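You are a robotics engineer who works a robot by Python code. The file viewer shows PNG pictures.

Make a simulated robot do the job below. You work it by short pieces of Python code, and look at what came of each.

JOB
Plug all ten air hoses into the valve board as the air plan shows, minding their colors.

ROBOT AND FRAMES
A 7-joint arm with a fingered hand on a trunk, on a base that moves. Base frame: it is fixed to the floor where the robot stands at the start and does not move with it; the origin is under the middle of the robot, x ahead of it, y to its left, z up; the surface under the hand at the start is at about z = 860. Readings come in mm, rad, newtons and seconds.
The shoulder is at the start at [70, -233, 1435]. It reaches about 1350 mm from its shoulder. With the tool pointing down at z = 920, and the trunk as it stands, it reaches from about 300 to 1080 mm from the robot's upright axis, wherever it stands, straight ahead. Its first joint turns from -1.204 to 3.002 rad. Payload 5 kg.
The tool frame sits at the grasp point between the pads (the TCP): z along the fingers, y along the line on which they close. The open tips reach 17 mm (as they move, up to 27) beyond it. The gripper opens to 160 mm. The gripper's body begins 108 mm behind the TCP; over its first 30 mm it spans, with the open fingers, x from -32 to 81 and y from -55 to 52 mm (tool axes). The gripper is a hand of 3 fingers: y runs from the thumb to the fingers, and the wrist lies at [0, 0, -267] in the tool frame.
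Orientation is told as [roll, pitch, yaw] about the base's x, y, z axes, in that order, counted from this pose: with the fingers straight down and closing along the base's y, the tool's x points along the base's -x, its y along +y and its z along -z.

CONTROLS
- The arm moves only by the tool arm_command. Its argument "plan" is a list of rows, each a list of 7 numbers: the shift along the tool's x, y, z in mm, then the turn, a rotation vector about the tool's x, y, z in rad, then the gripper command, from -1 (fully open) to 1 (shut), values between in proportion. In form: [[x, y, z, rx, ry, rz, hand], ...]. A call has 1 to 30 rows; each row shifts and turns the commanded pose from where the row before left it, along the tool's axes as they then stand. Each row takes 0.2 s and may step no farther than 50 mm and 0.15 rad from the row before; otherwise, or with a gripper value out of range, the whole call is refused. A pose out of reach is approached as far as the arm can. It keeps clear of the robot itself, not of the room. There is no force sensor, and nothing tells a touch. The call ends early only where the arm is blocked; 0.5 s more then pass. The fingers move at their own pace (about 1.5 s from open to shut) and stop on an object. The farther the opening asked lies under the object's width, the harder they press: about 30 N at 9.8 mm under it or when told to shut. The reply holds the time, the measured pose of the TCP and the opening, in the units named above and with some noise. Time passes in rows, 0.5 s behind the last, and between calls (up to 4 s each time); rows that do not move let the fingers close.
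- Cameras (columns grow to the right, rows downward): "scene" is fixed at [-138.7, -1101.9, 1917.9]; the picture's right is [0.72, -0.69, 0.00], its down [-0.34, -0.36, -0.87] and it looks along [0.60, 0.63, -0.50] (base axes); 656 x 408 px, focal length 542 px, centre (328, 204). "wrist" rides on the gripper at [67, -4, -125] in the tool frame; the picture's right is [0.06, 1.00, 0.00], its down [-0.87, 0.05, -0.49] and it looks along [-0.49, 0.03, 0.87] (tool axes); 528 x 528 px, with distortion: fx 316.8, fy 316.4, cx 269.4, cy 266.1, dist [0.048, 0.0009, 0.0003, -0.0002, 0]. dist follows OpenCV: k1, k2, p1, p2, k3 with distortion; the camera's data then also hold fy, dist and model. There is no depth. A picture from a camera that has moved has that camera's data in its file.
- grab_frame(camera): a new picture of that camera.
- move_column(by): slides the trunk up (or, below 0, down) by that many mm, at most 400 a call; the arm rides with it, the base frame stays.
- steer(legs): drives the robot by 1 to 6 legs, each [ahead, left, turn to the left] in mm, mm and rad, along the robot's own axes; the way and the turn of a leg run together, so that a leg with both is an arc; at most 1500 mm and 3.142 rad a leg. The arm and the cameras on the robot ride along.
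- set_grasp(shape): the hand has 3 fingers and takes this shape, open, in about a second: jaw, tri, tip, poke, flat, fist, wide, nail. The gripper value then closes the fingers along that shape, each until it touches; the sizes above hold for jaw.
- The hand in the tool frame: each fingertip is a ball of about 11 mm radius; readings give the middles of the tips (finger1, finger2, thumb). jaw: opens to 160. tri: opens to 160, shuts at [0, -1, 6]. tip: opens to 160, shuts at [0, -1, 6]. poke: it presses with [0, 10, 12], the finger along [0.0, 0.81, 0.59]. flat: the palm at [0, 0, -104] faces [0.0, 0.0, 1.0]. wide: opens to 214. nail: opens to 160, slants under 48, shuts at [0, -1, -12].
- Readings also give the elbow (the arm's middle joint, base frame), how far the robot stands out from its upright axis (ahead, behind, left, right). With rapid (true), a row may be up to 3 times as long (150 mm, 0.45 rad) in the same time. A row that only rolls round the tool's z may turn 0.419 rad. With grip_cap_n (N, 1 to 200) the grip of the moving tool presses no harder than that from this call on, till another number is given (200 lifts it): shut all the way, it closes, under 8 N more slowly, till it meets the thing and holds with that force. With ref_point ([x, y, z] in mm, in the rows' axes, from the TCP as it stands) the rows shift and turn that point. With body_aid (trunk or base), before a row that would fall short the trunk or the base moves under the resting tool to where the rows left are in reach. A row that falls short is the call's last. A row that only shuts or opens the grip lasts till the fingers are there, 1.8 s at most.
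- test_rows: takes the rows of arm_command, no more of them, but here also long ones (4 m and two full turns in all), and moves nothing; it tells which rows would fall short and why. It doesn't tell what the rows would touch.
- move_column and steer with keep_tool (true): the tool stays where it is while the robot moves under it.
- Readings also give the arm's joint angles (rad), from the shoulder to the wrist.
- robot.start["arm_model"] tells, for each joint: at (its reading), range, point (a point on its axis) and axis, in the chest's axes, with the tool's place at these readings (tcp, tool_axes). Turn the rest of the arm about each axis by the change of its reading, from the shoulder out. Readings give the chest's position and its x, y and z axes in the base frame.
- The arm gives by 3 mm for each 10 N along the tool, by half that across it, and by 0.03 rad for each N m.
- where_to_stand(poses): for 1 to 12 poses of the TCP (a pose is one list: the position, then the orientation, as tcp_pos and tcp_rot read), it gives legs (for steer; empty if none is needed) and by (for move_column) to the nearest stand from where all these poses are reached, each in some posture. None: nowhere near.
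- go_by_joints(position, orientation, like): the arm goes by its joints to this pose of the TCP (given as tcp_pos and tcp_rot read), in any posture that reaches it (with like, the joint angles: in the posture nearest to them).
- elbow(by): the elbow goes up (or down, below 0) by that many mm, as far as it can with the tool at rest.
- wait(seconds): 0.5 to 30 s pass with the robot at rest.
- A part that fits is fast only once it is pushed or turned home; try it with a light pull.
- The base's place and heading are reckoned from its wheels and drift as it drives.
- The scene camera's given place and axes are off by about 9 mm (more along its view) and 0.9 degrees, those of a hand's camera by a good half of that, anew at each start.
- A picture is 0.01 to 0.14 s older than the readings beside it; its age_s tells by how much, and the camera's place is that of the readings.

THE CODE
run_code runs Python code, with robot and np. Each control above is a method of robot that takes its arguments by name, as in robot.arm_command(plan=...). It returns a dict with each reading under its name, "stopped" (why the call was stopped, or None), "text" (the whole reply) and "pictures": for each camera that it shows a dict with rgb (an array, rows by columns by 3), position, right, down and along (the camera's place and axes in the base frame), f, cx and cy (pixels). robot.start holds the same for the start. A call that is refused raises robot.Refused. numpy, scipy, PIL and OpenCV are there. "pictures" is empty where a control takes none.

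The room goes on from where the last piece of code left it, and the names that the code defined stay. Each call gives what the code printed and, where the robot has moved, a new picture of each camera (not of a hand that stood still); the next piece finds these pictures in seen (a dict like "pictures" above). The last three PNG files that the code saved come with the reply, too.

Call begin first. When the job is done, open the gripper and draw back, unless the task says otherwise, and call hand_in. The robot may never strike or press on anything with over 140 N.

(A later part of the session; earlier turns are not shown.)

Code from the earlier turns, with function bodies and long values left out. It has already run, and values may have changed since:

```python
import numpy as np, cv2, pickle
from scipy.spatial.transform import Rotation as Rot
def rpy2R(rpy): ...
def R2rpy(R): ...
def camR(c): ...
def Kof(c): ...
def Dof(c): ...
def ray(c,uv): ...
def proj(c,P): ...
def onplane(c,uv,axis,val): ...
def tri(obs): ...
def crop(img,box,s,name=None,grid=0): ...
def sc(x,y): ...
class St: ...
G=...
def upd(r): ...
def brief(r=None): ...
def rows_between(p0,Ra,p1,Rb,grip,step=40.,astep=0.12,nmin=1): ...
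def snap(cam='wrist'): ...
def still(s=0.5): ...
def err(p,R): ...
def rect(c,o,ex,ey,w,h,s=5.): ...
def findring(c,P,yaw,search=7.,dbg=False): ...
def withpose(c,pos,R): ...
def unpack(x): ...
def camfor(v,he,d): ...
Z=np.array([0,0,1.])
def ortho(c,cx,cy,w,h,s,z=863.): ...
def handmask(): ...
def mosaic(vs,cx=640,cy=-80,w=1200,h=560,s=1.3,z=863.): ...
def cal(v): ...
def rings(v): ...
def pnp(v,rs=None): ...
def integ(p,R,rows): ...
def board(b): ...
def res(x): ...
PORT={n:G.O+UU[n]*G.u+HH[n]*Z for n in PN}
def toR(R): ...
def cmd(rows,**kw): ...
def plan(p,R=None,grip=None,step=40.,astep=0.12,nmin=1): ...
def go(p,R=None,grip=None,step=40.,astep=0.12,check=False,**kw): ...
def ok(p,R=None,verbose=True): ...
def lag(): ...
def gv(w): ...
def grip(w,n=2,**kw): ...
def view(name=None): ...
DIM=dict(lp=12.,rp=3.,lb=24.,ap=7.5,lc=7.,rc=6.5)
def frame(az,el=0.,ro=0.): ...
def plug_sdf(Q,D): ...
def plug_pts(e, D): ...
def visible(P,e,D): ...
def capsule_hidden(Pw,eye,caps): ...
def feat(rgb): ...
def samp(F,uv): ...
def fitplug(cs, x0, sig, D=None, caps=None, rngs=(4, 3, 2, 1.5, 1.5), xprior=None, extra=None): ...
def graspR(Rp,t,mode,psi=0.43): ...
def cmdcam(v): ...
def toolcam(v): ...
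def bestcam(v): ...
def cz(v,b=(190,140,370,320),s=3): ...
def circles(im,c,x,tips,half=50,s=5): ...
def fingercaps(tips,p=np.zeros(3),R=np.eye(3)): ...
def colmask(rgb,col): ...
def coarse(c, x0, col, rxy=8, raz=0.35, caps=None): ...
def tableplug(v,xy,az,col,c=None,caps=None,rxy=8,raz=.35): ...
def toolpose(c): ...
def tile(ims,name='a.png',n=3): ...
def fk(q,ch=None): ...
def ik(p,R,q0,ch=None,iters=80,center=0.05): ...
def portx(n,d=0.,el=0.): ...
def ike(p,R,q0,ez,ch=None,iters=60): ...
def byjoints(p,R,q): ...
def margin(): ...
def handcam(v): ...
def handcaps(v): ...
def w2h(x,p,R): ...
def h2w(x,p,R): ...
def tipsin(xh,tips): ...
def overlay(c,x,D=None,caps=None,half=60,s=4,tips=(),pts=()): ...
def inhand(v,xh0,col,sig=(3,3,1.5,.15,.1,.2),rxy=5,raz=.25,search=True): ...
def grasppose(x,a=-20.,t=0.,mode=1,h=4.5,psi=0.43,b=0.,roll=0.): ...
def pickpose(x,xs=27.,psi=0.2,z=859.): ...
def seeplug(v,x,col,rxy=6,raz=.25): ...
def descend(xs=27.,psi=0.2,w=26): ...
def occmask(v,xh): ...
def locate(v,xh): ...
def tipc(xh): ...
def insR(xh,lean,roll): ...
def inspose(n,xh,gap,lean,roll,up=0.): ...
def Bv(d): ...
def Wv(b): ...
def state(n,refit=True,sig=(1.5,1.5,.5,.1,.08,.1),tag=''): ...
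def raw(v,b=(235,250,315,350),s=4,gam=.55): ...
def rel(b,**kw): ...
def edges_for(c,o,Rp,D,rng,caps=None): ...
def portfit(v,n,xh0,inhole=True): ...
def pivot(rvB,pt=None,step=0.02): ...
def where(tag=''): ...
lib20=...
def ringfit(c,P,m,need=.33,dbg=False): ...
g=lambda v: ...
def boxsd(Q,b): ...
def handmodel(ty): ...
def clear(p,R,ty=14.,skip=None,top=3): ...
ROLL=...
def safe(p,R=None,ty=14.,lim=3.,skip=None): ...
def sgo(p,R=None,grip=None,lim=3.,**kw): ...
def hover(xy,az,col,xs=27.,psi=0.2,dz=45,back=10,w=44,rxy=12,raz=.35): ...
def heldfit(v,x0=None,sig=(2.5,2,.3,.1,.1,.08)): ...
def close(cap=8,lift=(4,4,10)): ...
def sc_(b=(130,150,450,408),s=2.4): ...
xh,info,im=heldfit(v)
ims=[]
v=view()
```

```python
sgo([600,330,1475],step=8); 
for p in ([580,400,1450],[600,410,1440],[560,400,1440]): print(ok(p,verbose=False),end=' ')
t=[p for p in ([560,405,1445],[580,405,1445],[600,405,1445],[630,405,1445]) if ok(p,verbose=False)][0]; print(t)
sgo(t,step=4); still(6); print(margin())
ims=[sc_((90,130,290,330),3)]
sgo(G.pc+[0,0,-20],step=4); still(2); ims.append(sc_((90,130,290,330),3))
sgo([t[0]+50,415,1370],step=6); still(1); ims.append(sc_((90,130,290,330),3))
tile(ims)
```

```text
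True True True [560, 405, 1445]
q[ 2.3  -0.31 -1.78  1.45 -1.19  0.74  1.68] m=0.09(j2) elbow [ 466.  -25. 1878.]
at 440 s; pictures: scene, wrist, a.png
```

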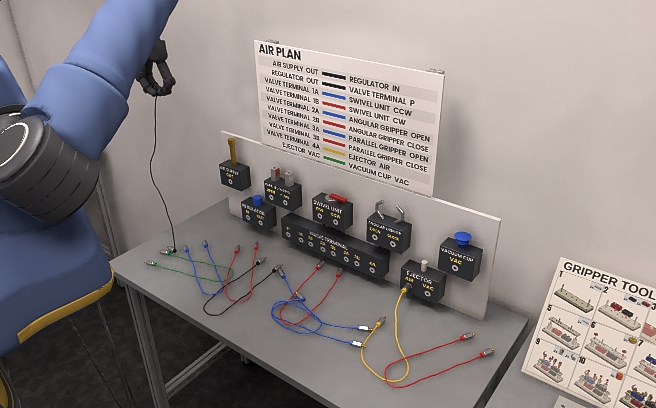

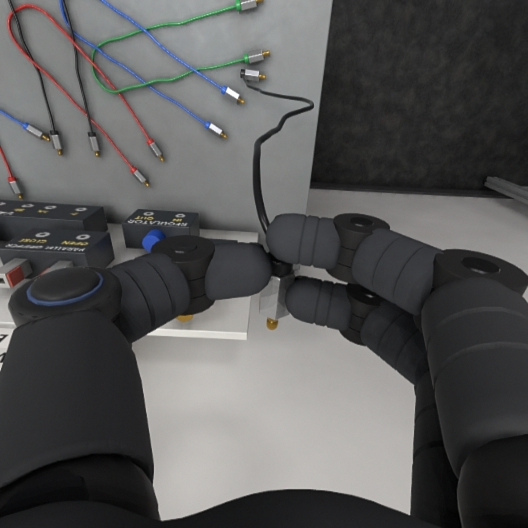

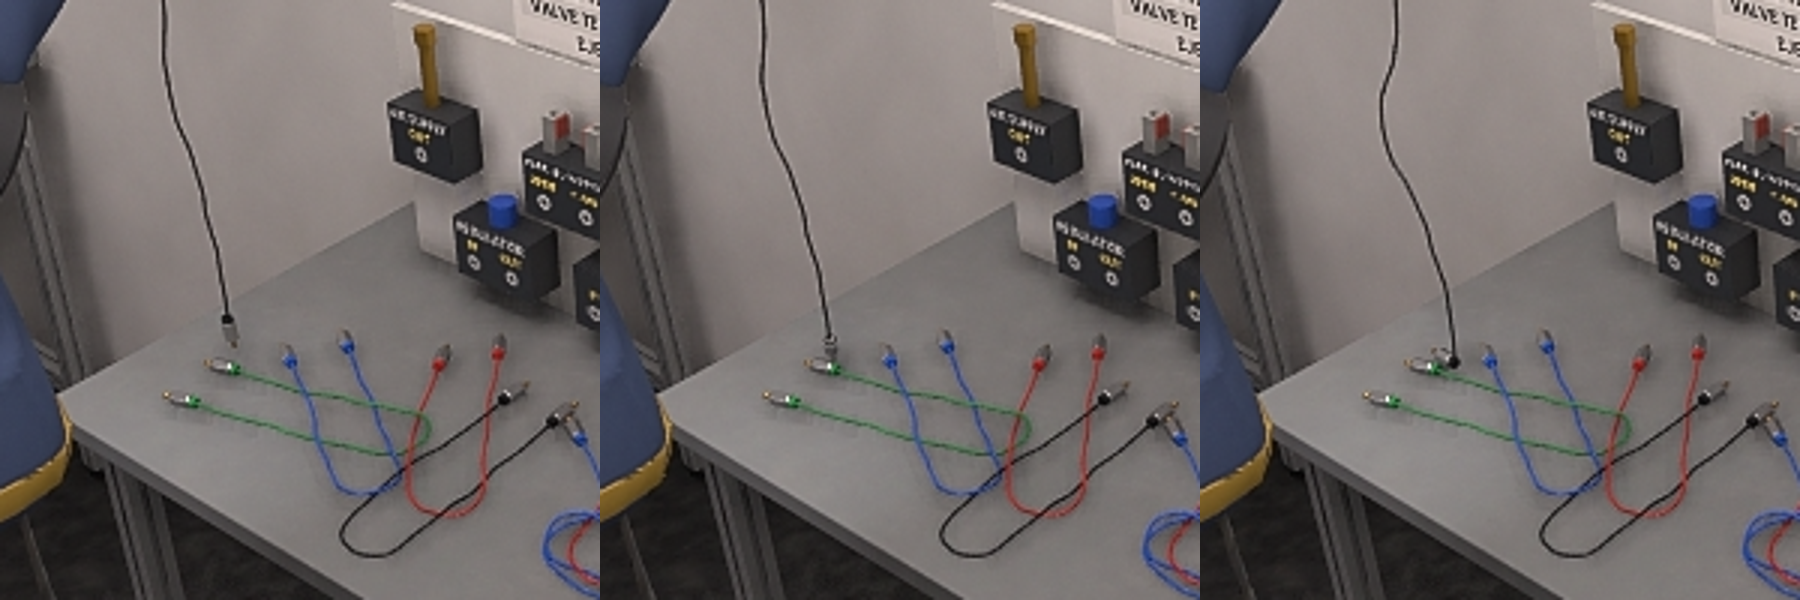

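```python
ims=[]
sgo([600,425,1440],step=5); sgo([660,455,1430],step=4); still(2); ims.append(sc_((110,130,310,330),2.6)); print(margin())
sgo([715,455,1395],step=4); still(1); ims.append(sc_((110,130,310,330),2.6))
sgo([725,430,1300],step=8); still(1); ims.append(sc_((110,130,310,330),2.6)); print(margin())
tile(ims)
```

```text
would fall short: row 1, 2 (row 1: the arm would meet the robot's body; short by 7.0 mm and 0.0 rad; no clear posture reaches the last pose from here; it does with the base 71.0 mm ahead and 71.0 to the left; it does with the tool turned by [0.157, 0.209, 0.0] rad about the base axes; with body_aid the robot looks for a place from which the rows are in reach)
fingertips at the last pose, as now bent (base frame): [[643.0, 457.0, 1441.0], [671.0, 472.0, 1441.0], [661.0, 441.0, 1443.0]]
Traceback (most recent call last):
  File "code62", line 3, in <module>
    sgo([600,425,1440],step=5); sgo([660,455,1430],step=4); still(2); ims.append(sc_((110,130,310,330),2.6)); print(margin())
                                ~~~^^^^^^^^^^^^^^^^^^^^^^^
RuntimeError: out of reach
at 443 s; pictures: scene, wrist
```

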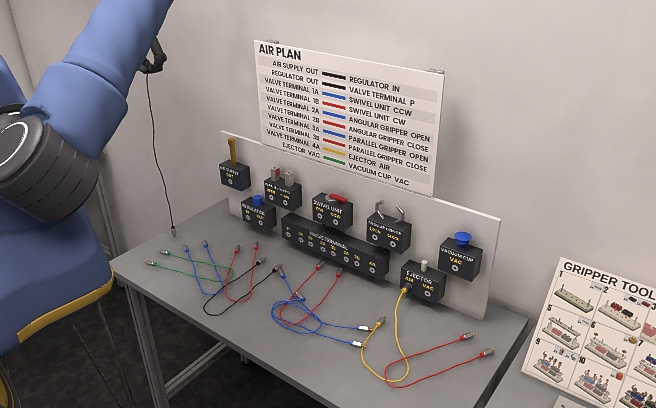

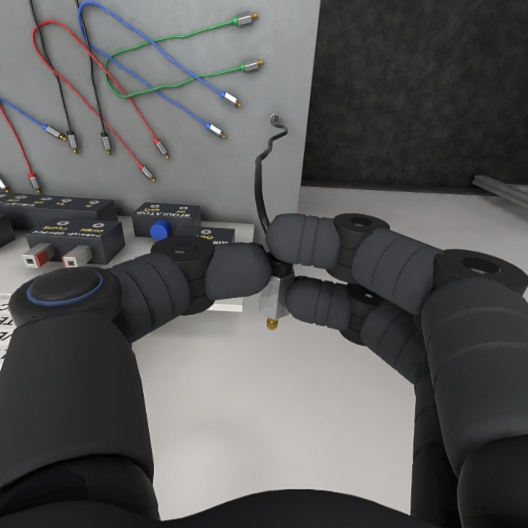

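```python
ims=[]
sgo([615,425,1412],step=4); still(1); ims.append(sc_((110,130,310,330),2.6))
sgo([690,430,1350],step=6); still(1); ims.append(sc_((110,130,310,330),2.6))
sgo([715,425,1260],step=8); still(1); ims.append(sc_((110,130,310,330),2.6)); print(margin())
tile(ims)
```

```text
q[ 1.83 -0.4  -1.76  1.01 -1.45  0.35  1.27] m=-0.00(j2) elbow [ 557.   23. 1654.]
at 461 s; pictures: scene, wrist, a.png
```

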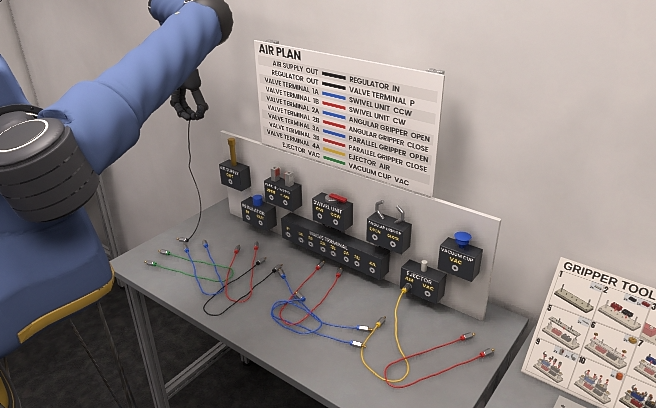

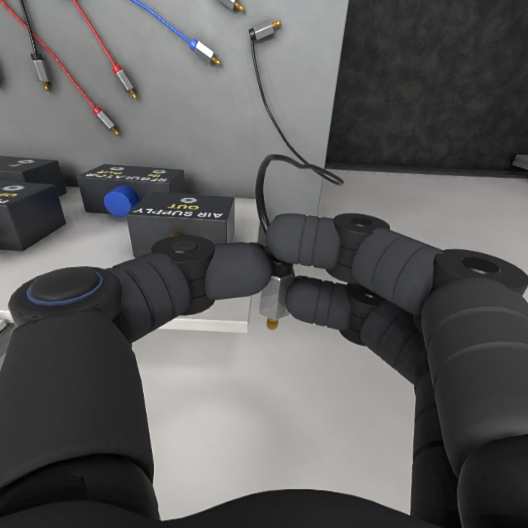

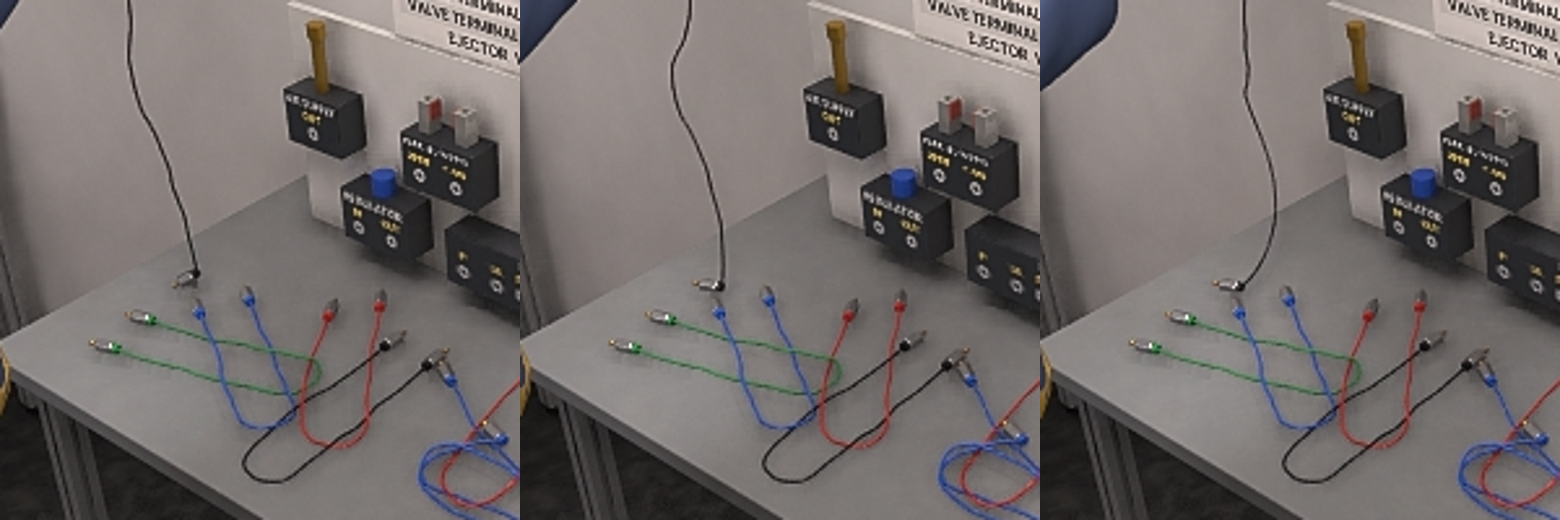

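```python
lib24 = r'''
def state(n,tag='',fit=True):
    v=view(); xh=G.xh; info={'score':0}
    if fit:
        xh,info,_=heldfit(v,G.xh)
    c,rs=locate(v,xh); pt,Rt=toolpose(c); xw=h2w(xh,pt,Rt); G.pt=pt
    e=Bv(tipc(xw)-PORT[n])+[DIM['rp'],0,0]
    t=np.linspace(0,6.283,20,endpoint=False); pts=[PORT[n]+9.35*(np.cos(a)*G.u+np.sin(a)*Z) for a in t]+[PORT[n]]
    G.im=np.ascontiguousarray(np.rot90(overlay(c,xw,caps=fingercaps(v['tips'],pt,Rt),pts=pts,half=50,s=4),2))
    print(tag,'tip',e.round(1),'az/el %.3f %.3f'%(xw[3]-G.yaw,xw[4]),'xh',xh.round(2),info['score'],rs,'lag',Bv(pt-G.pc).round(1))
    G.last=dict(v=v,c=c,xh=xh,e=e,pt=pt,Rt=Rt,xw=xw,score=info['score'],rs=rs)
    return e,xh
def approach(n,roll=None,dlean=0.,gap0=50):
    roll=ROLL[n] if roll is None else roll; G.roll=roll; G.port=n
    p,R=inspose(n,G.xh,gap0,-G.xh[4]+dlean,roll); sgo(p,R,step=15,astep=.06); still(); e,xh=state(n,'far'); G.xh=xh
    p,R=inspose(n,G.xh,15,-G.xh[4]+dlean,roll); sgo(p,R,step=10,astep=.05,lim=1); still(); e,xh=state(n,'near'); G.xh=(xh+G.xh)/2; G.ims=[G.im]
    for it in range(4):
        go(G.pc+Wv([-5,0,0]-e)); still(); e,xh=state(n,'fine',fit=(it==0))
        if np.hypot(e[1],e[2])<0.7: break
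    G.ims.append(G.im); print(margin(),clear(G.pc+17*G.n,G.Rc)); return e
def raw(v,b=(230,250,330,350),s=4,gam=.55): return np.ascontiguousarray(np.rot90(np.array(crop((255*(v['rgb']/255.)**gam).astype(np.uint8),b,s)),2))
def rel(b,**kw): return go(G.pc+Wv(b),**kw)
def where(tag=''):
    n=G.port; v=view(); c,rs=locate(v,G.xh); pt,Rt=toolpose(c); G.pt=pt
    G.ph=G.Hm@Rt.T@(PORT[n]-pt); G.lag=Bv(pt-v['pc']); G.ims.append(raw(v))
    print(tag,'port in hand',G.ph.round(1),'lag',G.lag.round(1),'rot',(Bv(Rot.from_matrix(v['R']@v['Rc'].T).as_rotvec())*1e3).round(),rs,[t[1] for t in G.r['fingertips']]); return v
def pivot(rvB,step=0.02):
    Rr=Rot.from_rotvec(Wv(rvB)).as_matrix(); piv=PORT[G.port]+(G.pc-G.pt)
    return go(piv+Rr@(G.pc-piv),Rr@G.Rc,astep=step)
'''
open('lib24.py','w').write(lib24); exec(lib24)
sgo([715,380,1150],[0.1,0,0.15],step=10); still(); a=sc_((110,130,310,330),2)
sgo([715,310,1020],[0.15,0,0.15],step=10); still(); v=view(); G.xh,info,im=heldfit(v); print(G.xh,info['score'])
approach('RIN'); tile(G.ims+[a])
```

```text
[27.662 -0.862  4.607 -0.007 -0.047  0.419] 44.9
far tip [-51.7   0.1   2. ] az/el -0.004 -0.008 xh [27.5  -0.81  4.58 -0.01 -0.06  0.5 ] 46.0 ['RIN', 'ROUT'] lag [-1.6  0.1  2. ]
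near tip [-16.5   0.7   1.8] az/el 0.011 0.022 xh [27.81 -0.74  4.6   0.01 -0.04  0.51] 43.4 ['RIN'] lag [-1.8  0.7  1.5]
fine tip [-5.2  0.2 -0.9] az/el 0.015 0.004 xh [27.54 -1.1   4.63  0.01 -0.06  0.54] 40.5 [] lag [-1.8  1.2  0.8]
fine tip [-5.1 -0.4  0.5] az/el 0.004 0.010 xh [27.65 -0.77  4.59 -0.   -0.05  0.51] 0 [] lag [-2.   0.5  1.2]
q[ 1.5  -0.05 -2.06  1.35 -0.87  0.02  1.27] m=0.35(j2) elbow [ 624. -172. 1470.] [(0.7, 'ff0', 'reg'), (0.7, 'ff1', 'reg'), (2.0, 'ff2', 'sup')]
at 476 s; pictures: scene, wrist, a.png
```

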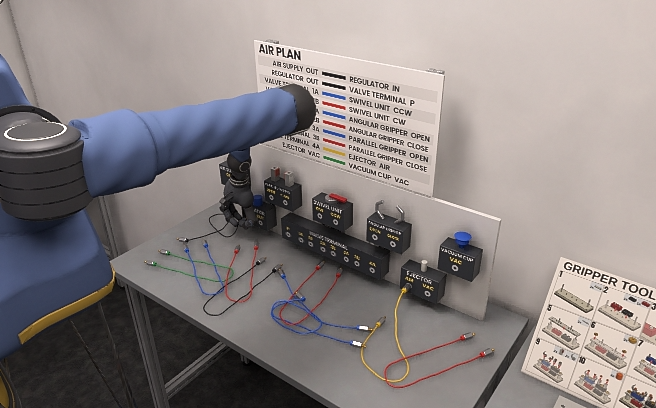

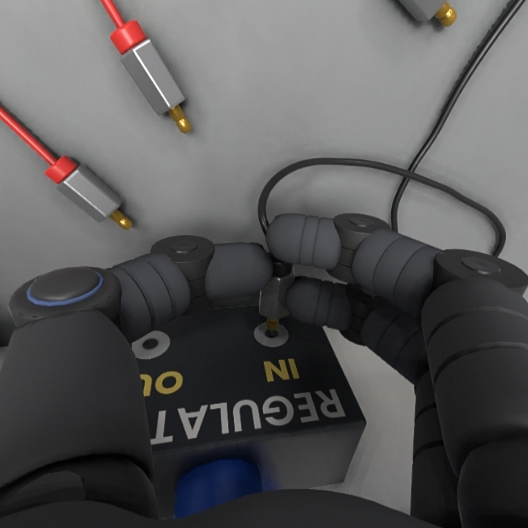

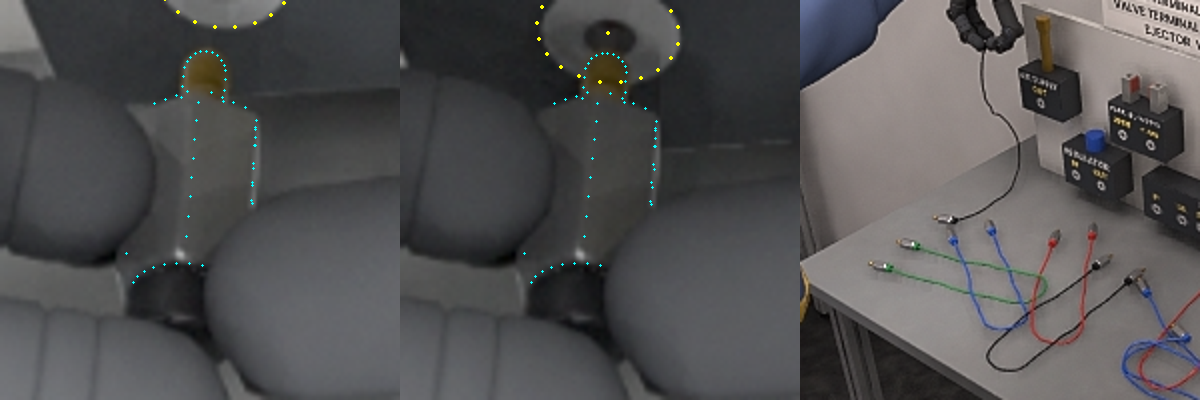

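```python
lib20=lib20.replace("return (y[2]+y[3]*T-I)*(r>4.5)","return ((y[2]+y[3]*T)*(1+y[4]*X/10+y[5]*Y/10)-I)*(r>4.5)").replace("np.percentile(I,85)-np.percentile(I,20)])","np.percentile(I,85)-np.percentile(I,20),0,0])")
open('lib20.py','w').write(lib20); exec(lib20)
e,xh=state('RIN',fit=False); G.ims=[]
rel([5,-e[1],-e[2]]); still(); where('mouth')
for k in range(6):
    rel([3,0,0]); still(); where('push')
    if G.lag[0]<-5.5: break
tile(G.ims,n=4)
```

```text
tip [-4.7 -0.2  1. ] az/el 0.004 0.010 xh [27.65 -0.77  4.59 -0.   -0.05  0.51] 0 ['RIN'] lag [-1.6  0.7  1.7]
mouth port in hand [39.2 -0.6  4. ] lag [-1.3  0.6  1.5] rot [ 1. -3. -3.] ['RIN'] [2.5, 13.4, -14.8]
push port in hand [36.7 -0.3  4.5] lag [-1.7  0.3  1.2] rot [ 1. -3. -1.] ['RIN'] [2.5, 13.4, -14.8]
push port in hand [34.1 -0.7  4.8] lag [-2.1  0.8  1.2] rot [ 1. -3. -1.] [] [2.5, 13.4, -14.8]
push port in hand [32.8 -0.5  4.7] lag [-3.8  0.5  1.3] rot [ 1. -3. -1.] ['RIN'] [2.5, 13.4, -14.8]
push port in hand [30.7 -0.6  5.2] lag [-4.7  0.7  1. ] rot [ 0. -3. -0.] ['RIN'] [2.5, 13.4, -14.8]
push port in hand [29.2 -1.2  5.2] lag [-6.2  1.3  1.1] rot [ 0. -3. -0.] [] [2.5, 13.4, -14.8]
at 482 s; pictures: scene, wrist, a.png
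```

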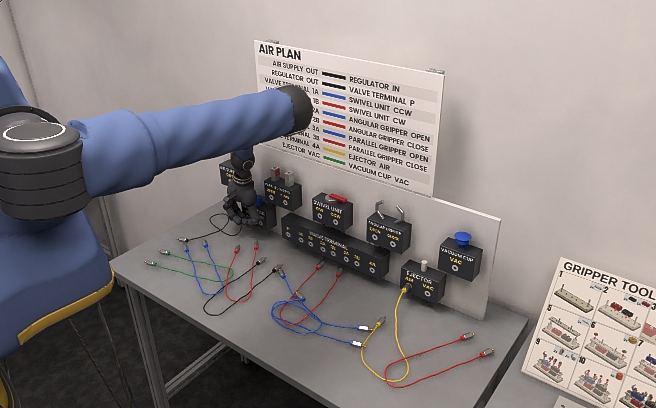

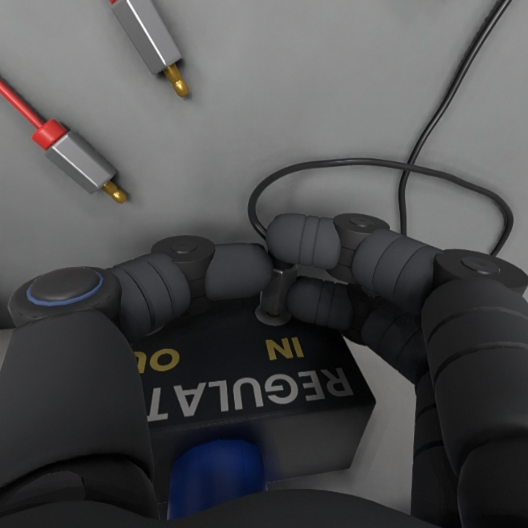

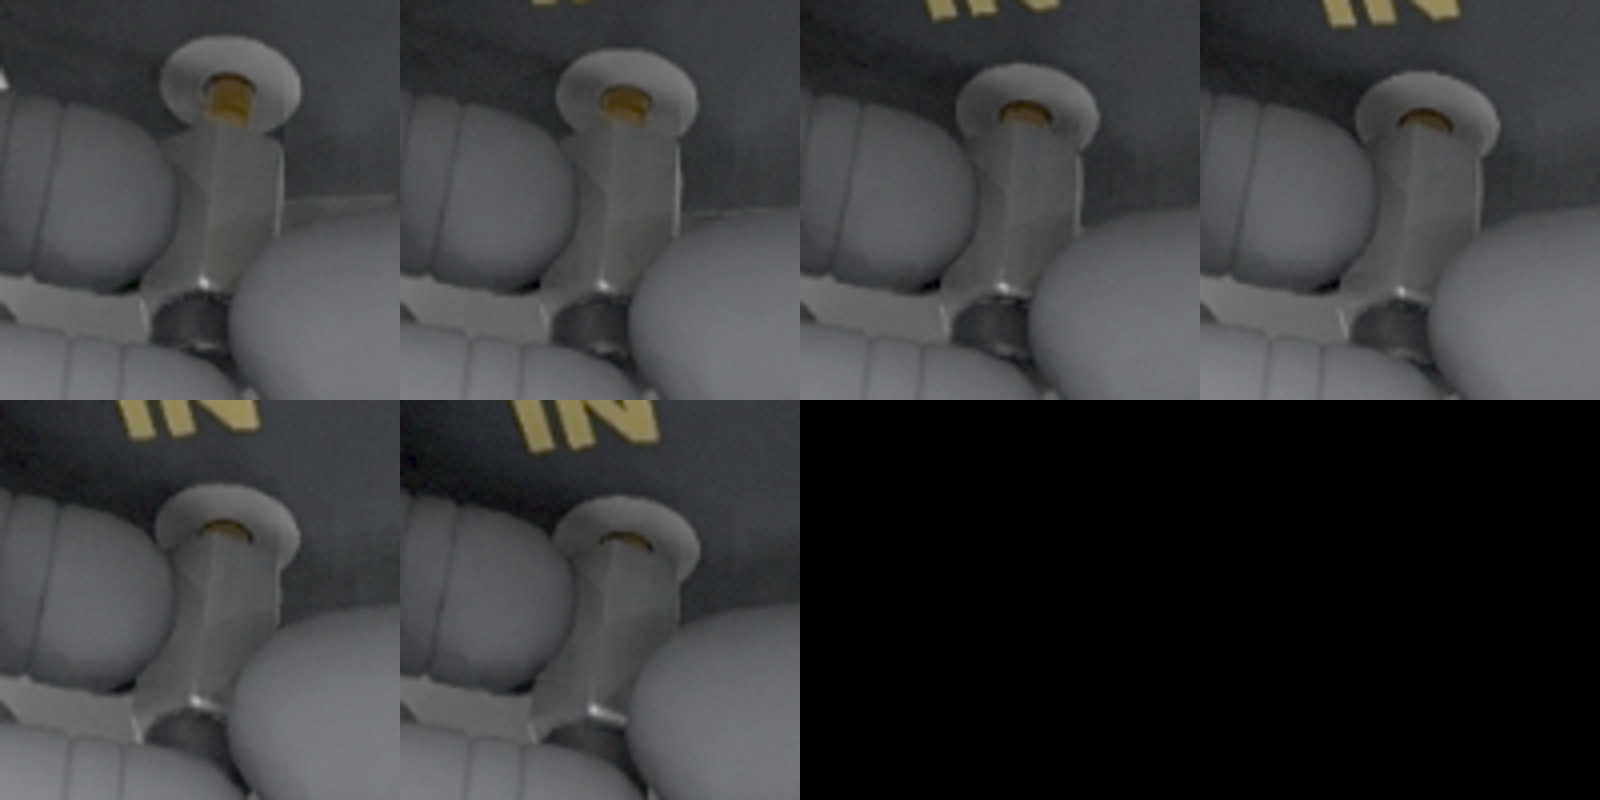

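```python
G.ims=[]
rel([-5,0,0],step=2); still(); where('rest')
grip(15,3); where('loose'); v=G.views[-1]
lib25 = r'''
def seatfit(v,n,gap0=None):
    # the plug in its port: gap of the shoulder, angles
    c,rs=locate(v,None if v['tips'][2][1]<-30 else G.xh); pt,Rt=toolpose(c); c['wall']=(PORT[n]+.7*G.n,G.n); c['nopin']=True; c['gain']=2.; c.pop('F',None)
    def ex(y):
        A=frame(*y[3:])[:,0]; q=y[:3]+A*((PORT[n]-y[:3])@G.n)/(A@G.n); return Bv(q-PORT[n])[1:]/0.3
    caps=fingercaps(v['tips'],pt,Rt); best=None
    for g in ((0,2,4,6,8) if gap0 is None else (gap0,)):
        for ro in (0,.3,-.3):
            x0=portx(n,g); x0[5]=.53+G.roll+ro
            x,info=fitplug([c],x0,(2,2,2,.05,.05,.15),caps=caps,rngs=(3,2,1.5),extra=ex)
            if best is None or info['score']>best[1]['score']: best=(x,info)
    x,info=best; print('seat',n,'sh',Bv(x[:3]-PORT[n]).round(1),'az %.3f el %.3f ro %.2f'%(x[3]-G.yaw,x[4],x[5]),info['score'],rs,'in hand',w2h(x,pt,Rt).round(2))
    G.ims.append(np.ascontiguousarray(np.rot90(overlay(c,x,caps=caps,half=50,s=4),2))); G.pt=pt
    return x
'''
open('lib25.py','w').write(lib25); exec(lib25)
x=seatfit(v,'RIN'); tile(G.ims)
```

```text
rest port in hand [29.8 -0.5  4.3] lag [-1.8  0.4  1.9] rot [-1. -2. -2.] ['RIN'] [2.5, 13.4, -14.8]
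loose port in hand [28.9 -0.3  4.6] lag [-0.9  0.4  1.6] rot [-1. -2. -3.] ['RIN'] [18.9, 19.0, -20.3]
seat RIN sh [-4.2  0.2 -0.2] az -0.013 el 0.041 ro 1.10 60.0 ['RIN'] in hand [24.66 -0.13  4.69 -0.01 -0.02  0.9 ]
at 485 s; pictures: scene, wrist, a.png
```

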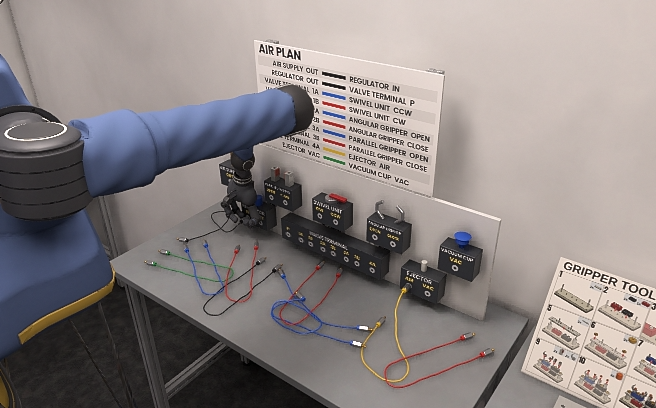

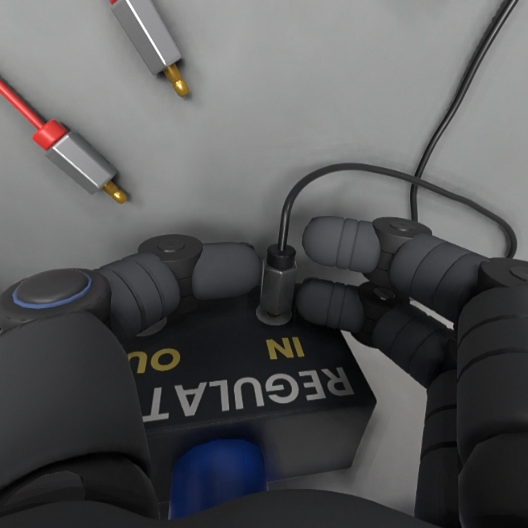

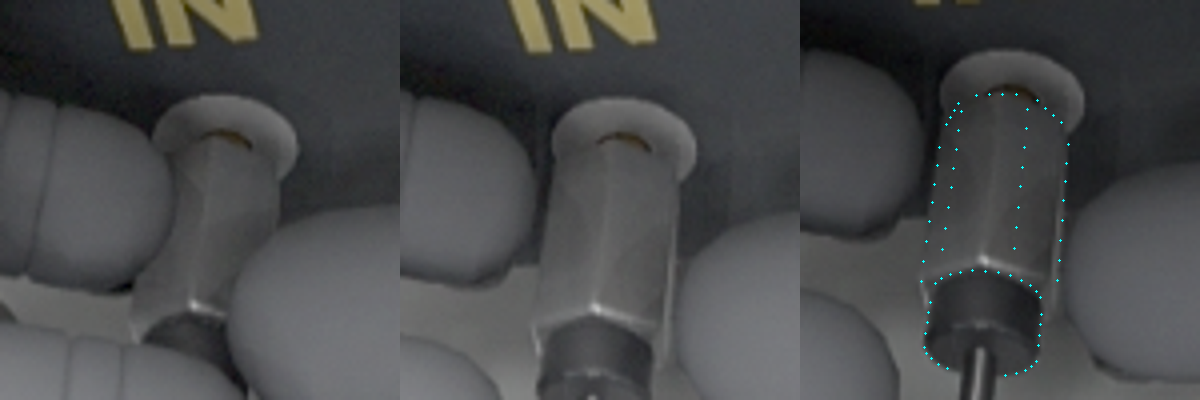

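```python
lib25=lib25.replace("for ro in (0,.3,-.3):","for ro in (-.05,):").replace("(2,2,2,.05,.05,.15)","(2,2,2,.05,.05,.06)"); open('lib25.py','w').write(lib25); exec(lib25)
G.ims=[]
rel([-4.5,0,0]); still(); where('back')
grip(0,4,grip_cap_n=25); where('grip')
for k in range(5):
    rel([2.5,0,0]); still(); where('push')
    if G.lag[0]<-7: break
tile(G.ims,n=4)
```

```text
back port in hand [33.4 -0.4  4.7] lag [-0.9  0.4  1.3] rot [ 1. -3. -5.] [] [18.9, 19.0, -20.3]
grip port in hand [33.5 -0.2  4.4] lag [-1.   0.2  1.5] rot [ 1. -3. -5.] [] [7.2, 15.0, -14.0]
push port in hand [32.9 -0.3  4.5] lag [-3.   0.2  1.5] rot [ 1. -3. -3.] [] [2.3, 15.3, -13.2]
push port in hand [32.8 -0.2  4.4] lag [-5.4  0.1  1.5] rot [ 0. -3.  1.] ['RIN'] [0.9, 15.3, -13.2]
push port in hand [32.1 -0.7  4.7] lag [-7.1  0.6  1.3] rot [ 2. -3. -0.] ['RIN'] [0.9, 15.3, -13.2]
at 491 s; pictures: scene, wrist, a.png
```

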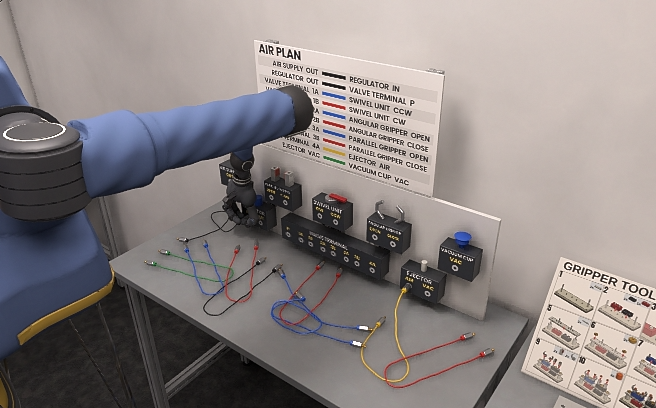

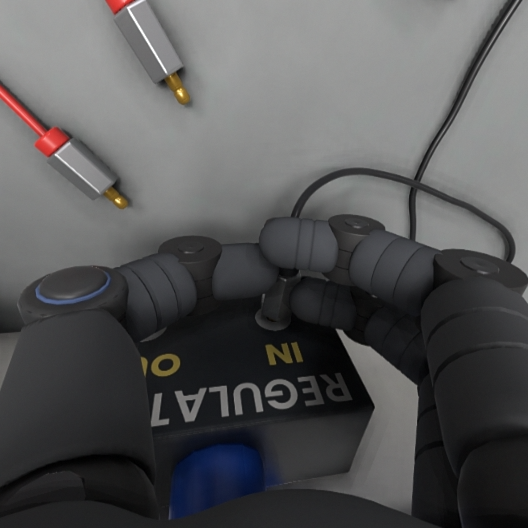

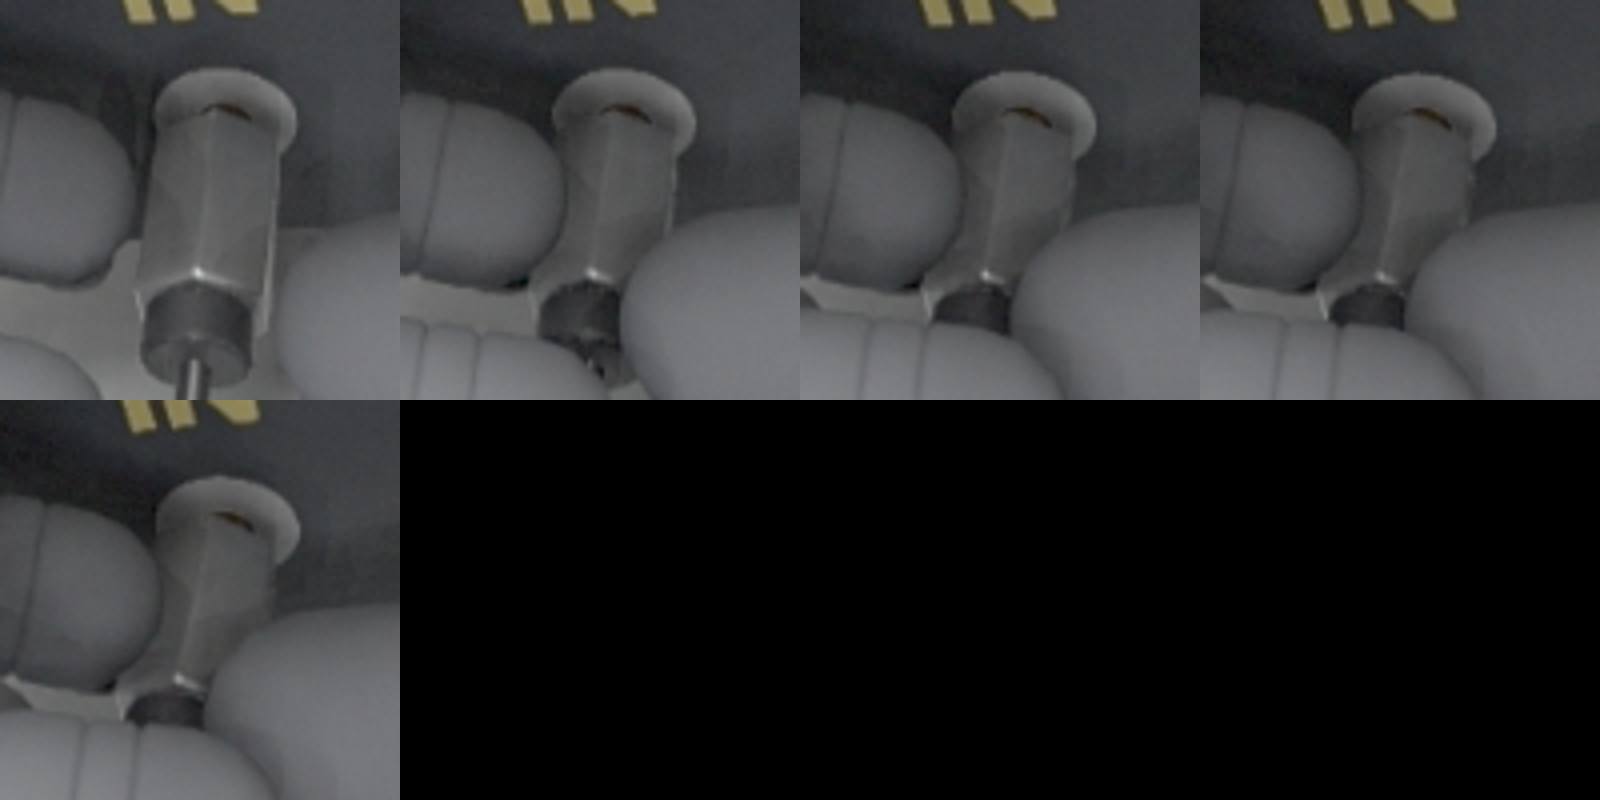

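```python
G.ims=[]
rel([-4,0,0]); still(); where('ease')
pivot([0,0.02,0.10]); still(); where('yawed')
for k in range(4):
    rel([2,0,0]); still(); where('push')
    if G.lag[0]<-7: break
tile(G.ims,n=4)
```

```text
ease port in hand [32.2 -0.6  4.6] lag [-3.2  0.6  1.4] rot [ 1. -2. -0.] ['RIN'] [0.9, 15.3, -13.2]
yawed port in hand [32.4 -0.7  4.3] lag [-3.5  0.6  1.9] rot [ 0.  2. -1.] ['RIN'] [0.9, 16.3, -12.8]
push port in hand [31.7 -1.4  4.6] lag [-4.8  1.2  1.7] rot [5. 1. 1.] ['RIN'] [0.9, 16.3, -12.8]
push port in hand [30.  -1.2  4.3] lag [-5.1  1.2  2.2] rot [2. 3. 4.] ['RIN'] [0.4, 15.7, -10.3]
push port in hand [29.  -1.1  4.7] lag [-6.2  1.2  1.7] rot [4. 3. 4.] [] [0.4, 15.7, -10.8]
push port in hand [27.6 -1.4  5. ] lag [-6.8  1.7  1.6] rot [-0.  6.  2.] [] [0.4, 15.7, -11.0]
at 498 s; pictures: scene, wrist, a.png
```

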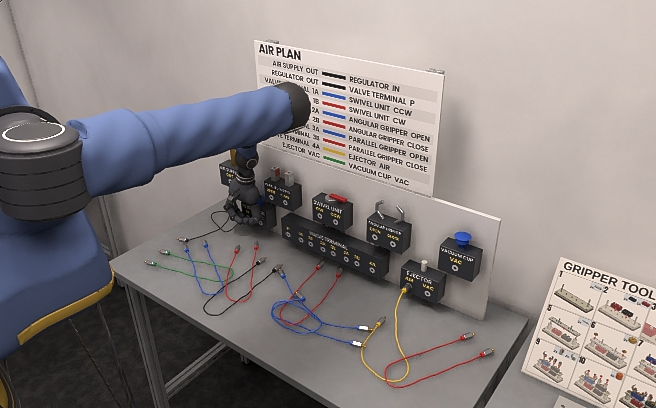

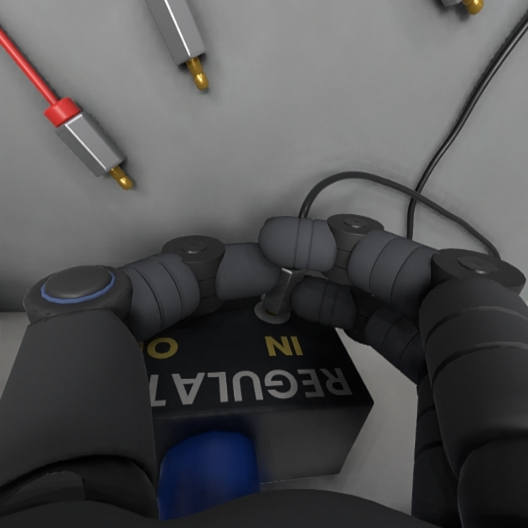

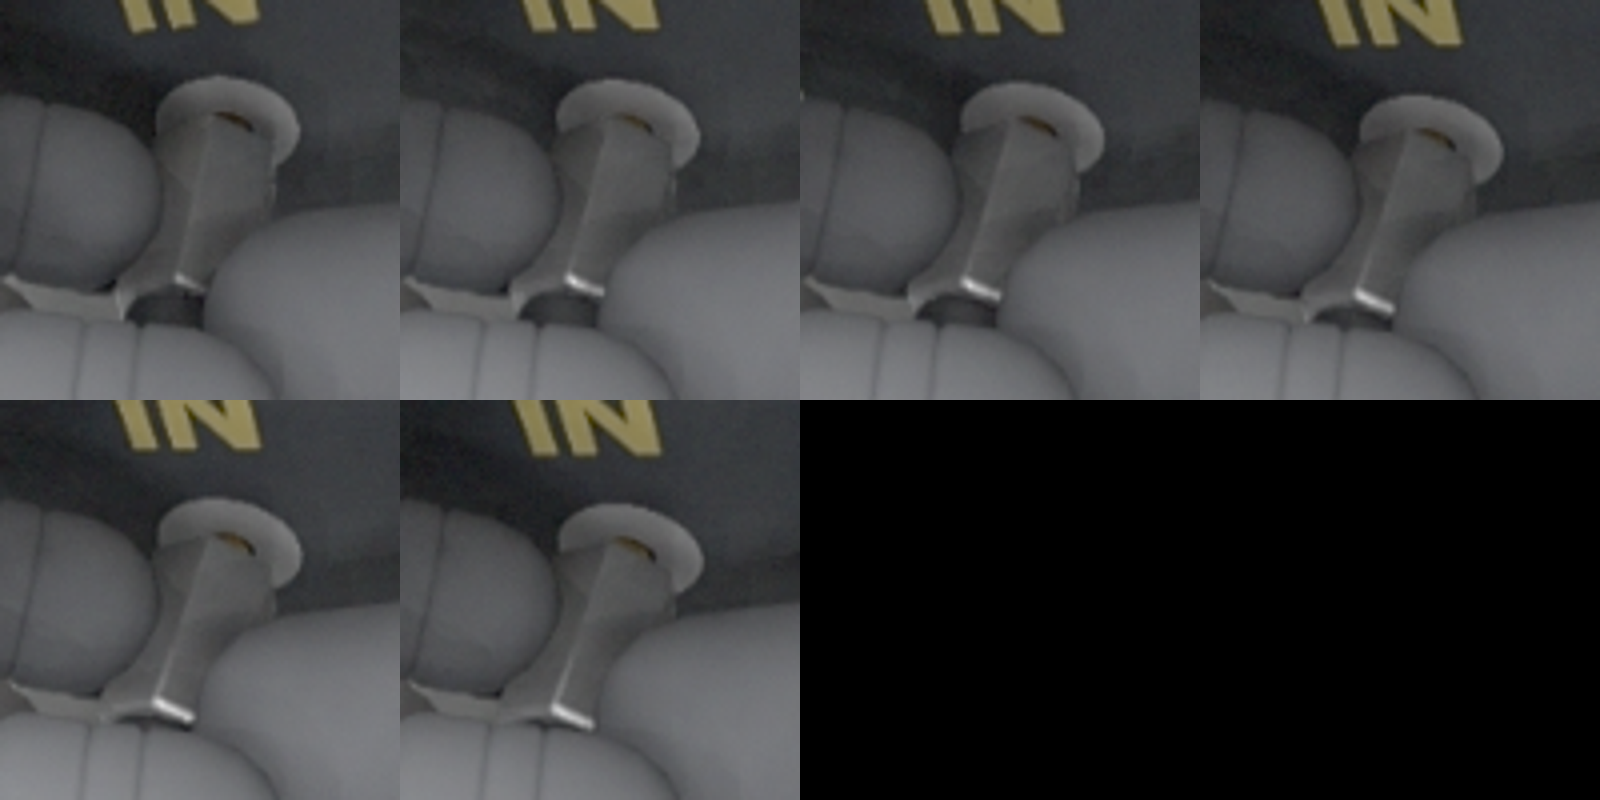

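```python
G.ims=[]
rel([-5.5,0,0]); grip(18,3); v=where('open'); x=seatfit(v,'RIN'); tile(G.ims); print(G.r['fingertips'])
```

```text
open port in hand [27.5 -1.1  4.8] lag [-1.1  1.6  1.7] rot [ 1.  5. -3.] [] [20.2, 19.6, -21.1]
seat RIN sh [-5.1  0.3  0.1] az -0.059 el -0.016 ro 0.74 55.4 [] in hand [22.39 -0.31  4.83 -0.17 -0.02  0.53]
[[15.1, 20.2, -11.8], [-15.4, 19.6, -12.4], [0.2, -21.1, -13.4]]
at 500 s; pictures: scene, wrist, a.png
```

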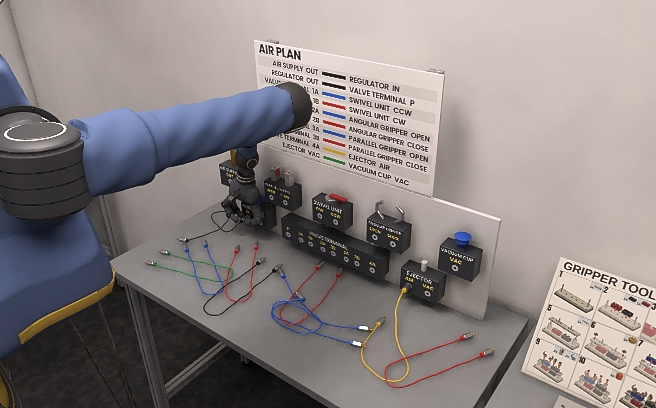

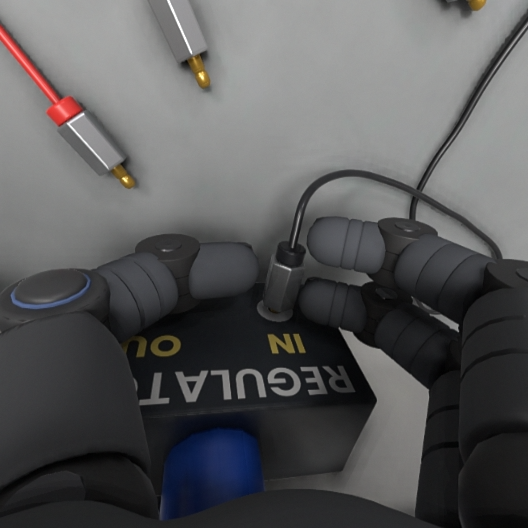

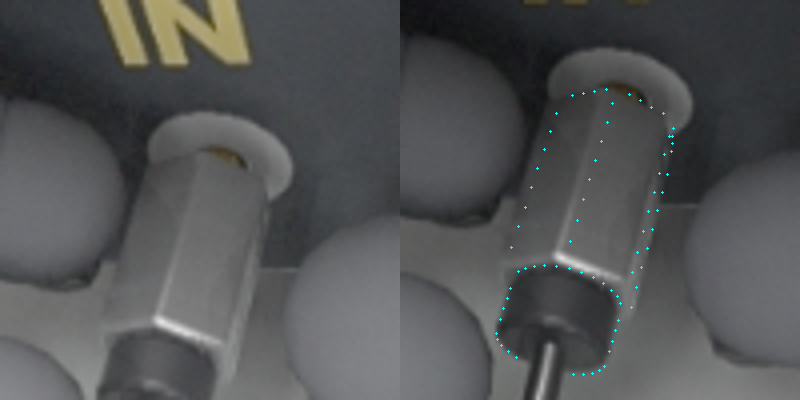

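```python
lib26 = r'''
def handmodel(ty,shape=None):
    shape=shape or G.r['shape']; S=[]
    def seg(a,b,r0,r1,nm):
        for f in np.linspace(0,1,7): S.append((*(np.array(a)*(1-f)+np.array(b)*f),r0*(1-f)+r1*f,nm))
    for x,s,nm,r in ((15,1,'ff',(10.7,12,14.5,15)),(-15,1,'rf',(10.7,12,14.5,15)),(0,-1,'th',(12.3,13,19,19))):
        if shape=='nail': P=[(x,s*ty,12.),(x,s*(ty+22),26.),(x,s*(ty*.75+(50 if s>0 else 54)),56.),(x,s*38,112.)]
        else: P=[(x,s*ty,-5.5),(x,s*(ty+14),19.),(x,s*(ty*.75+(35 if s>0 else 38)),56.),(x,s*38,112.)]
        for k in range(3): seg(P[k],P[k+1],r[k],r[k+1],nm+str(k))
    for x in (-12,12):
        for y in np.linspace(-35,32,5):
            for z in (126,146): S.append((x,y,z,20,'palm'))
    for z in (165,185,205): S.append((0,0,z,35,'flange'))
    S.append((0,0,267,45,'wrist'))
    for y in (-11,0,11):
        for z in (143,152,161,170):
            for x in (40,51): S.append((x,y,z,0,'box'))
    S.append((-70,-4,132,22,'cam'))
    return np.array([s[:3] for s in S],float),np.array([s[3] for s in S],float),[s[4] for s in S]
def pinchpose(n,gap,a=-19.,t=0.45,roll=0.,h=0.,psi=.43,shape=None):
    shape=shape or G.r['shape']; mid=np.array([-7.5,-0.7,5.5 if shape!='nail' else -12.3])
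    R=graspR(frame(G.yaw,0,roll),t,1,psi); Rp=frame(G.yaw,0,roll)
    return PORT[n]-gap*G.n+Rp@np.array([a,-.8,h])-R@mid,R
'''
open('lib26.py','w').write(lib26); exec(lib26)
for t in (.3,.45,.6):
    p,R=pinchpose('RIN',0,t=t,roll=.1); print('nail',t,clear(p,R,17),clear(p,R,22),ik(p,R,G.r['joint angles'],iters=30)[1:3])
G.r['shape']='jaw'
for t in (.3,.45,.6):
    p,R=pinchpose('RIN',0,t=t,roll=.1); print('jaw',t,clear(p,R,17),clear(p,R,22),ik(p,R,G.r['joint angles'],iters=30)[1:3])
G.r['shape']='nail'
```

```text
nail 0.3 [(-6.9, 'th1', 'reg'), (-6.9, 'th2', 'reg'), (1.3, 'th0', 'reg')] [(-8.4, 'th1', 'reg'), (-8.4, 'th2', 'reg'), (-0.7, 'th0', 'reg')] (0.012146118898831625, 0.39353801757394463)
nail 0.45 [(0.4, 'th1', 'reg'), (0.4, 'th2', 'reg'), (3.7, 'th0', 'reg')] [(-1.1, 'th1', 'reg'), (-1.1, 'th2', 'reg'), (1.8, 'th0', 'reg')] (0.022460024759808787, 0.4223931227112768)
nail 0.6 [(6.2, 'th0', 'reg'), (6.2, 'th1', 'reg'), (7.6, 'th2', 'reg')] [(4.5, 'th0', 'reg'), (4.5, 'th1', 'reg'), (6.3, 'th2', 'reg')] (0.0378231185850577, 0.445892087796213)
jaw 0.3 [(5.2, 'th1', 'reg'), (5.2, 'th2', 'reg'), (6.7, 'th0', 'reg')] [(3.7, 'th1', 'reg'), (3.8, 'th2', 'reg'), (4.7, 'th0', 'reg')] (0.009884005678868418, 0.39936645696351747)
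jaw 0.45 [(6.7, 'th0', 'reg'), (8.8, 'ff0', 'reg'), (11.4, 'th1', 'reg')] [(4.8, 'th0', 'reg'), (9.5, 'th1', 'reg'), (10.7, 'ff0', 'reg')] (0.018767564625110093, 0.42641825081038476)
jaw 0.6 [(6.7, 'th0', 'reg'), (8.8, 'ff0', 'reg'), (15.0, 'th1', 'reg')] [(5.0, 'th0', 'reg'), (10.5, 'ff0', 'reg'), (13.3, 'th1', 'reg')] (0.03441549273854902, 0.44860264157438234)
at 500 s; pictures: none, as the robot has not moved
```

```python
lib27 = r'''
def liftoff(w=18,up=30,back=6):
    if abs(G.grip-gv(w))>.01: grip(w,3)
    go(G.pc-G.Rc[:,2]*up-back*G.n,step=8)
def shape(s,w):
    if G.r['shape']!=s:
        upd(robot.set_grasp(shape=s)); G.grip=-1
    grip(w,1,grip_cap_n=200)
def pinchnear(n,gap,roll,t=0.4,a=-19.,w=24,h=0.):
    G.port=n; p,R=pinchpose(n,gap,a,t,roll,h); up=frame(G.yaw,0,roll)[:,2]
    if abs(G.grip-gv(w))>.01: grip(w,1)
    sgo(p+up*32-8*G.n,R,step=20,astep=.08,lim=2); go(p,R,step=6); still(); G.ims=[]
    for it in range(4):
        v=view(); c,rs=locate(v,w2h(portx(n,gap),G.p,G.R)); G.xh=w2h(portx(n,gap),*toolpose(c)); x=seatfit(v,n,gap); pt=G.pt
        gap=max(0,-Bv(x[:3]-PORT[n])[0]); A=frame(x[3],x[4])[:,0]
        p,R=pinchpose(n,gap,a,t,roll,h); p=p+(x[:3]+a*A)-(PORT[n]+(a-gap)*G.n); e=Bv(p-pt); print('  off',e.round(1))
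        if abs(e[1])<.6 and abs(e[2])<1 and abs(e[0])<1.5: break
        rel(e); still()
    G.ims=G.ims[-1:]; return gap
'''
open('lib27.py','w').write(lib27); exec(lib27)
liftoff(); sgo(G.pc+Wv([-35,0,25])); shape('jaw',24)
gap=pinchnear('RIN',4.5,0.1); print(margin()); tile(G.ims)
```

```text
seat RIN sh [-4.9  0.1 -0.1] az -0.027 el 0.011 ro 0.63 54.8 ['RIN', 'ROUT'] in hand [ 23.52  -8.61 -15.34  -0.46  -0.39   0.52]
  off [ 1.3 -0.6 -2.4]
seat RIN sh [-5.   0.  -0.1] az -0.019 el 0.012 ro 0.63 55.1 ['RIN', 'ROUT'] in hand [ 23.38  -7.5  -12.9   -0.45  -0.39   0.52]
  off [-0.2 -0.  -0.3]
q[ 1.61 -0.1  -2.15  1.55 -0.85 -0.35  1.07] m=0.31(j2) elbow [ 629. -146. 1494.]
at 511 s; pictures: scene, wrist, a.png
```

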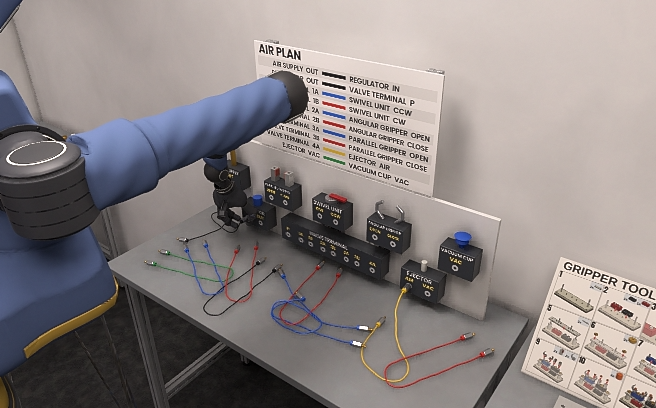

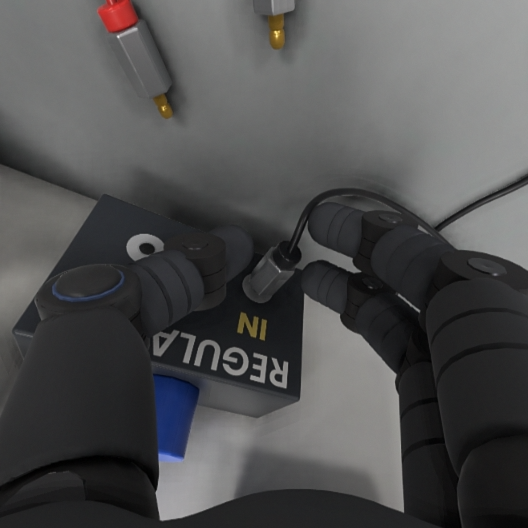

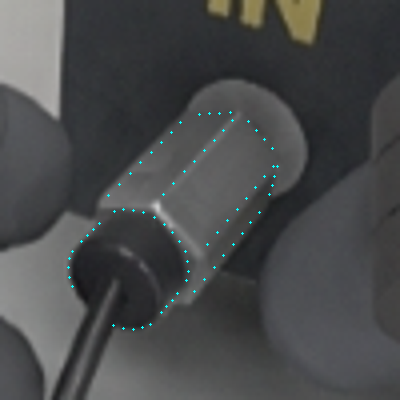

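```python
def raw(v,b=None,s=4,gam=.55):
    b=b or ((230,250,330,350) if v['tips'][2][2]<-5 else (220,225,320,325))
    return np.ascontiguousarray(np.rot90(np.array(crop((255*(v['rgb']/255.)**gam).astype(np.uint8),b,s)),2))
G.ims=[]
grip(14,2); grip(3,3); where('pinch'); print(G.r['width'],G.r['fingertips']); d0=Bv(G.pt-PORT['RIN'])[0]
for k in range(5):
    rel([2.5,0,0]); still(); where('push'); print('   advanced',(Bv(G.pt-PORT['RIN'])[0]-d0).round(1))
    if G.lag[0]<-6.5 or Bv(G.pt-PORT['RIN'])[0]-d0>7: break
tile(G.ims,n=4)
```

```text
pinch port in hand [ 27.5  -8.2 -14.7] lag [-1.  -0.1  2.5] rot [ 3. -3.  0.] ['ROUT'] [6.6, 14.9, -13.4]
10.3 [[15.4, 6.6, 3.0], [-14.8, 14.9, 4.8], [0.0, -13.4, 4.2]]
push port in hand [ 27.2  -8.4 -14.5] lag [-3.3  0.1  2.4] rot [ 3. -3.  0.] ['ROUT'] [6.6, 14.8, -13.4]
   advanced 0.2
push port in hand [ 27.   -8.3 -14.1] lag [-5.3  0.1  2.2] rot [3. 2. 2.] ['ROUT'] [6.6, 14.8, -11.9]
   advanced 0.6
push port in hand [ 26.6  -8.2 -14.5] lag [-7.7  0.1  2.7] rot [2. 4. 2.] ['RIN', 'ROUT'] [6.6, 15.8, -11.9]
   advanced 0.8
at 517 s; pictures: scene, wrist, a.png
```

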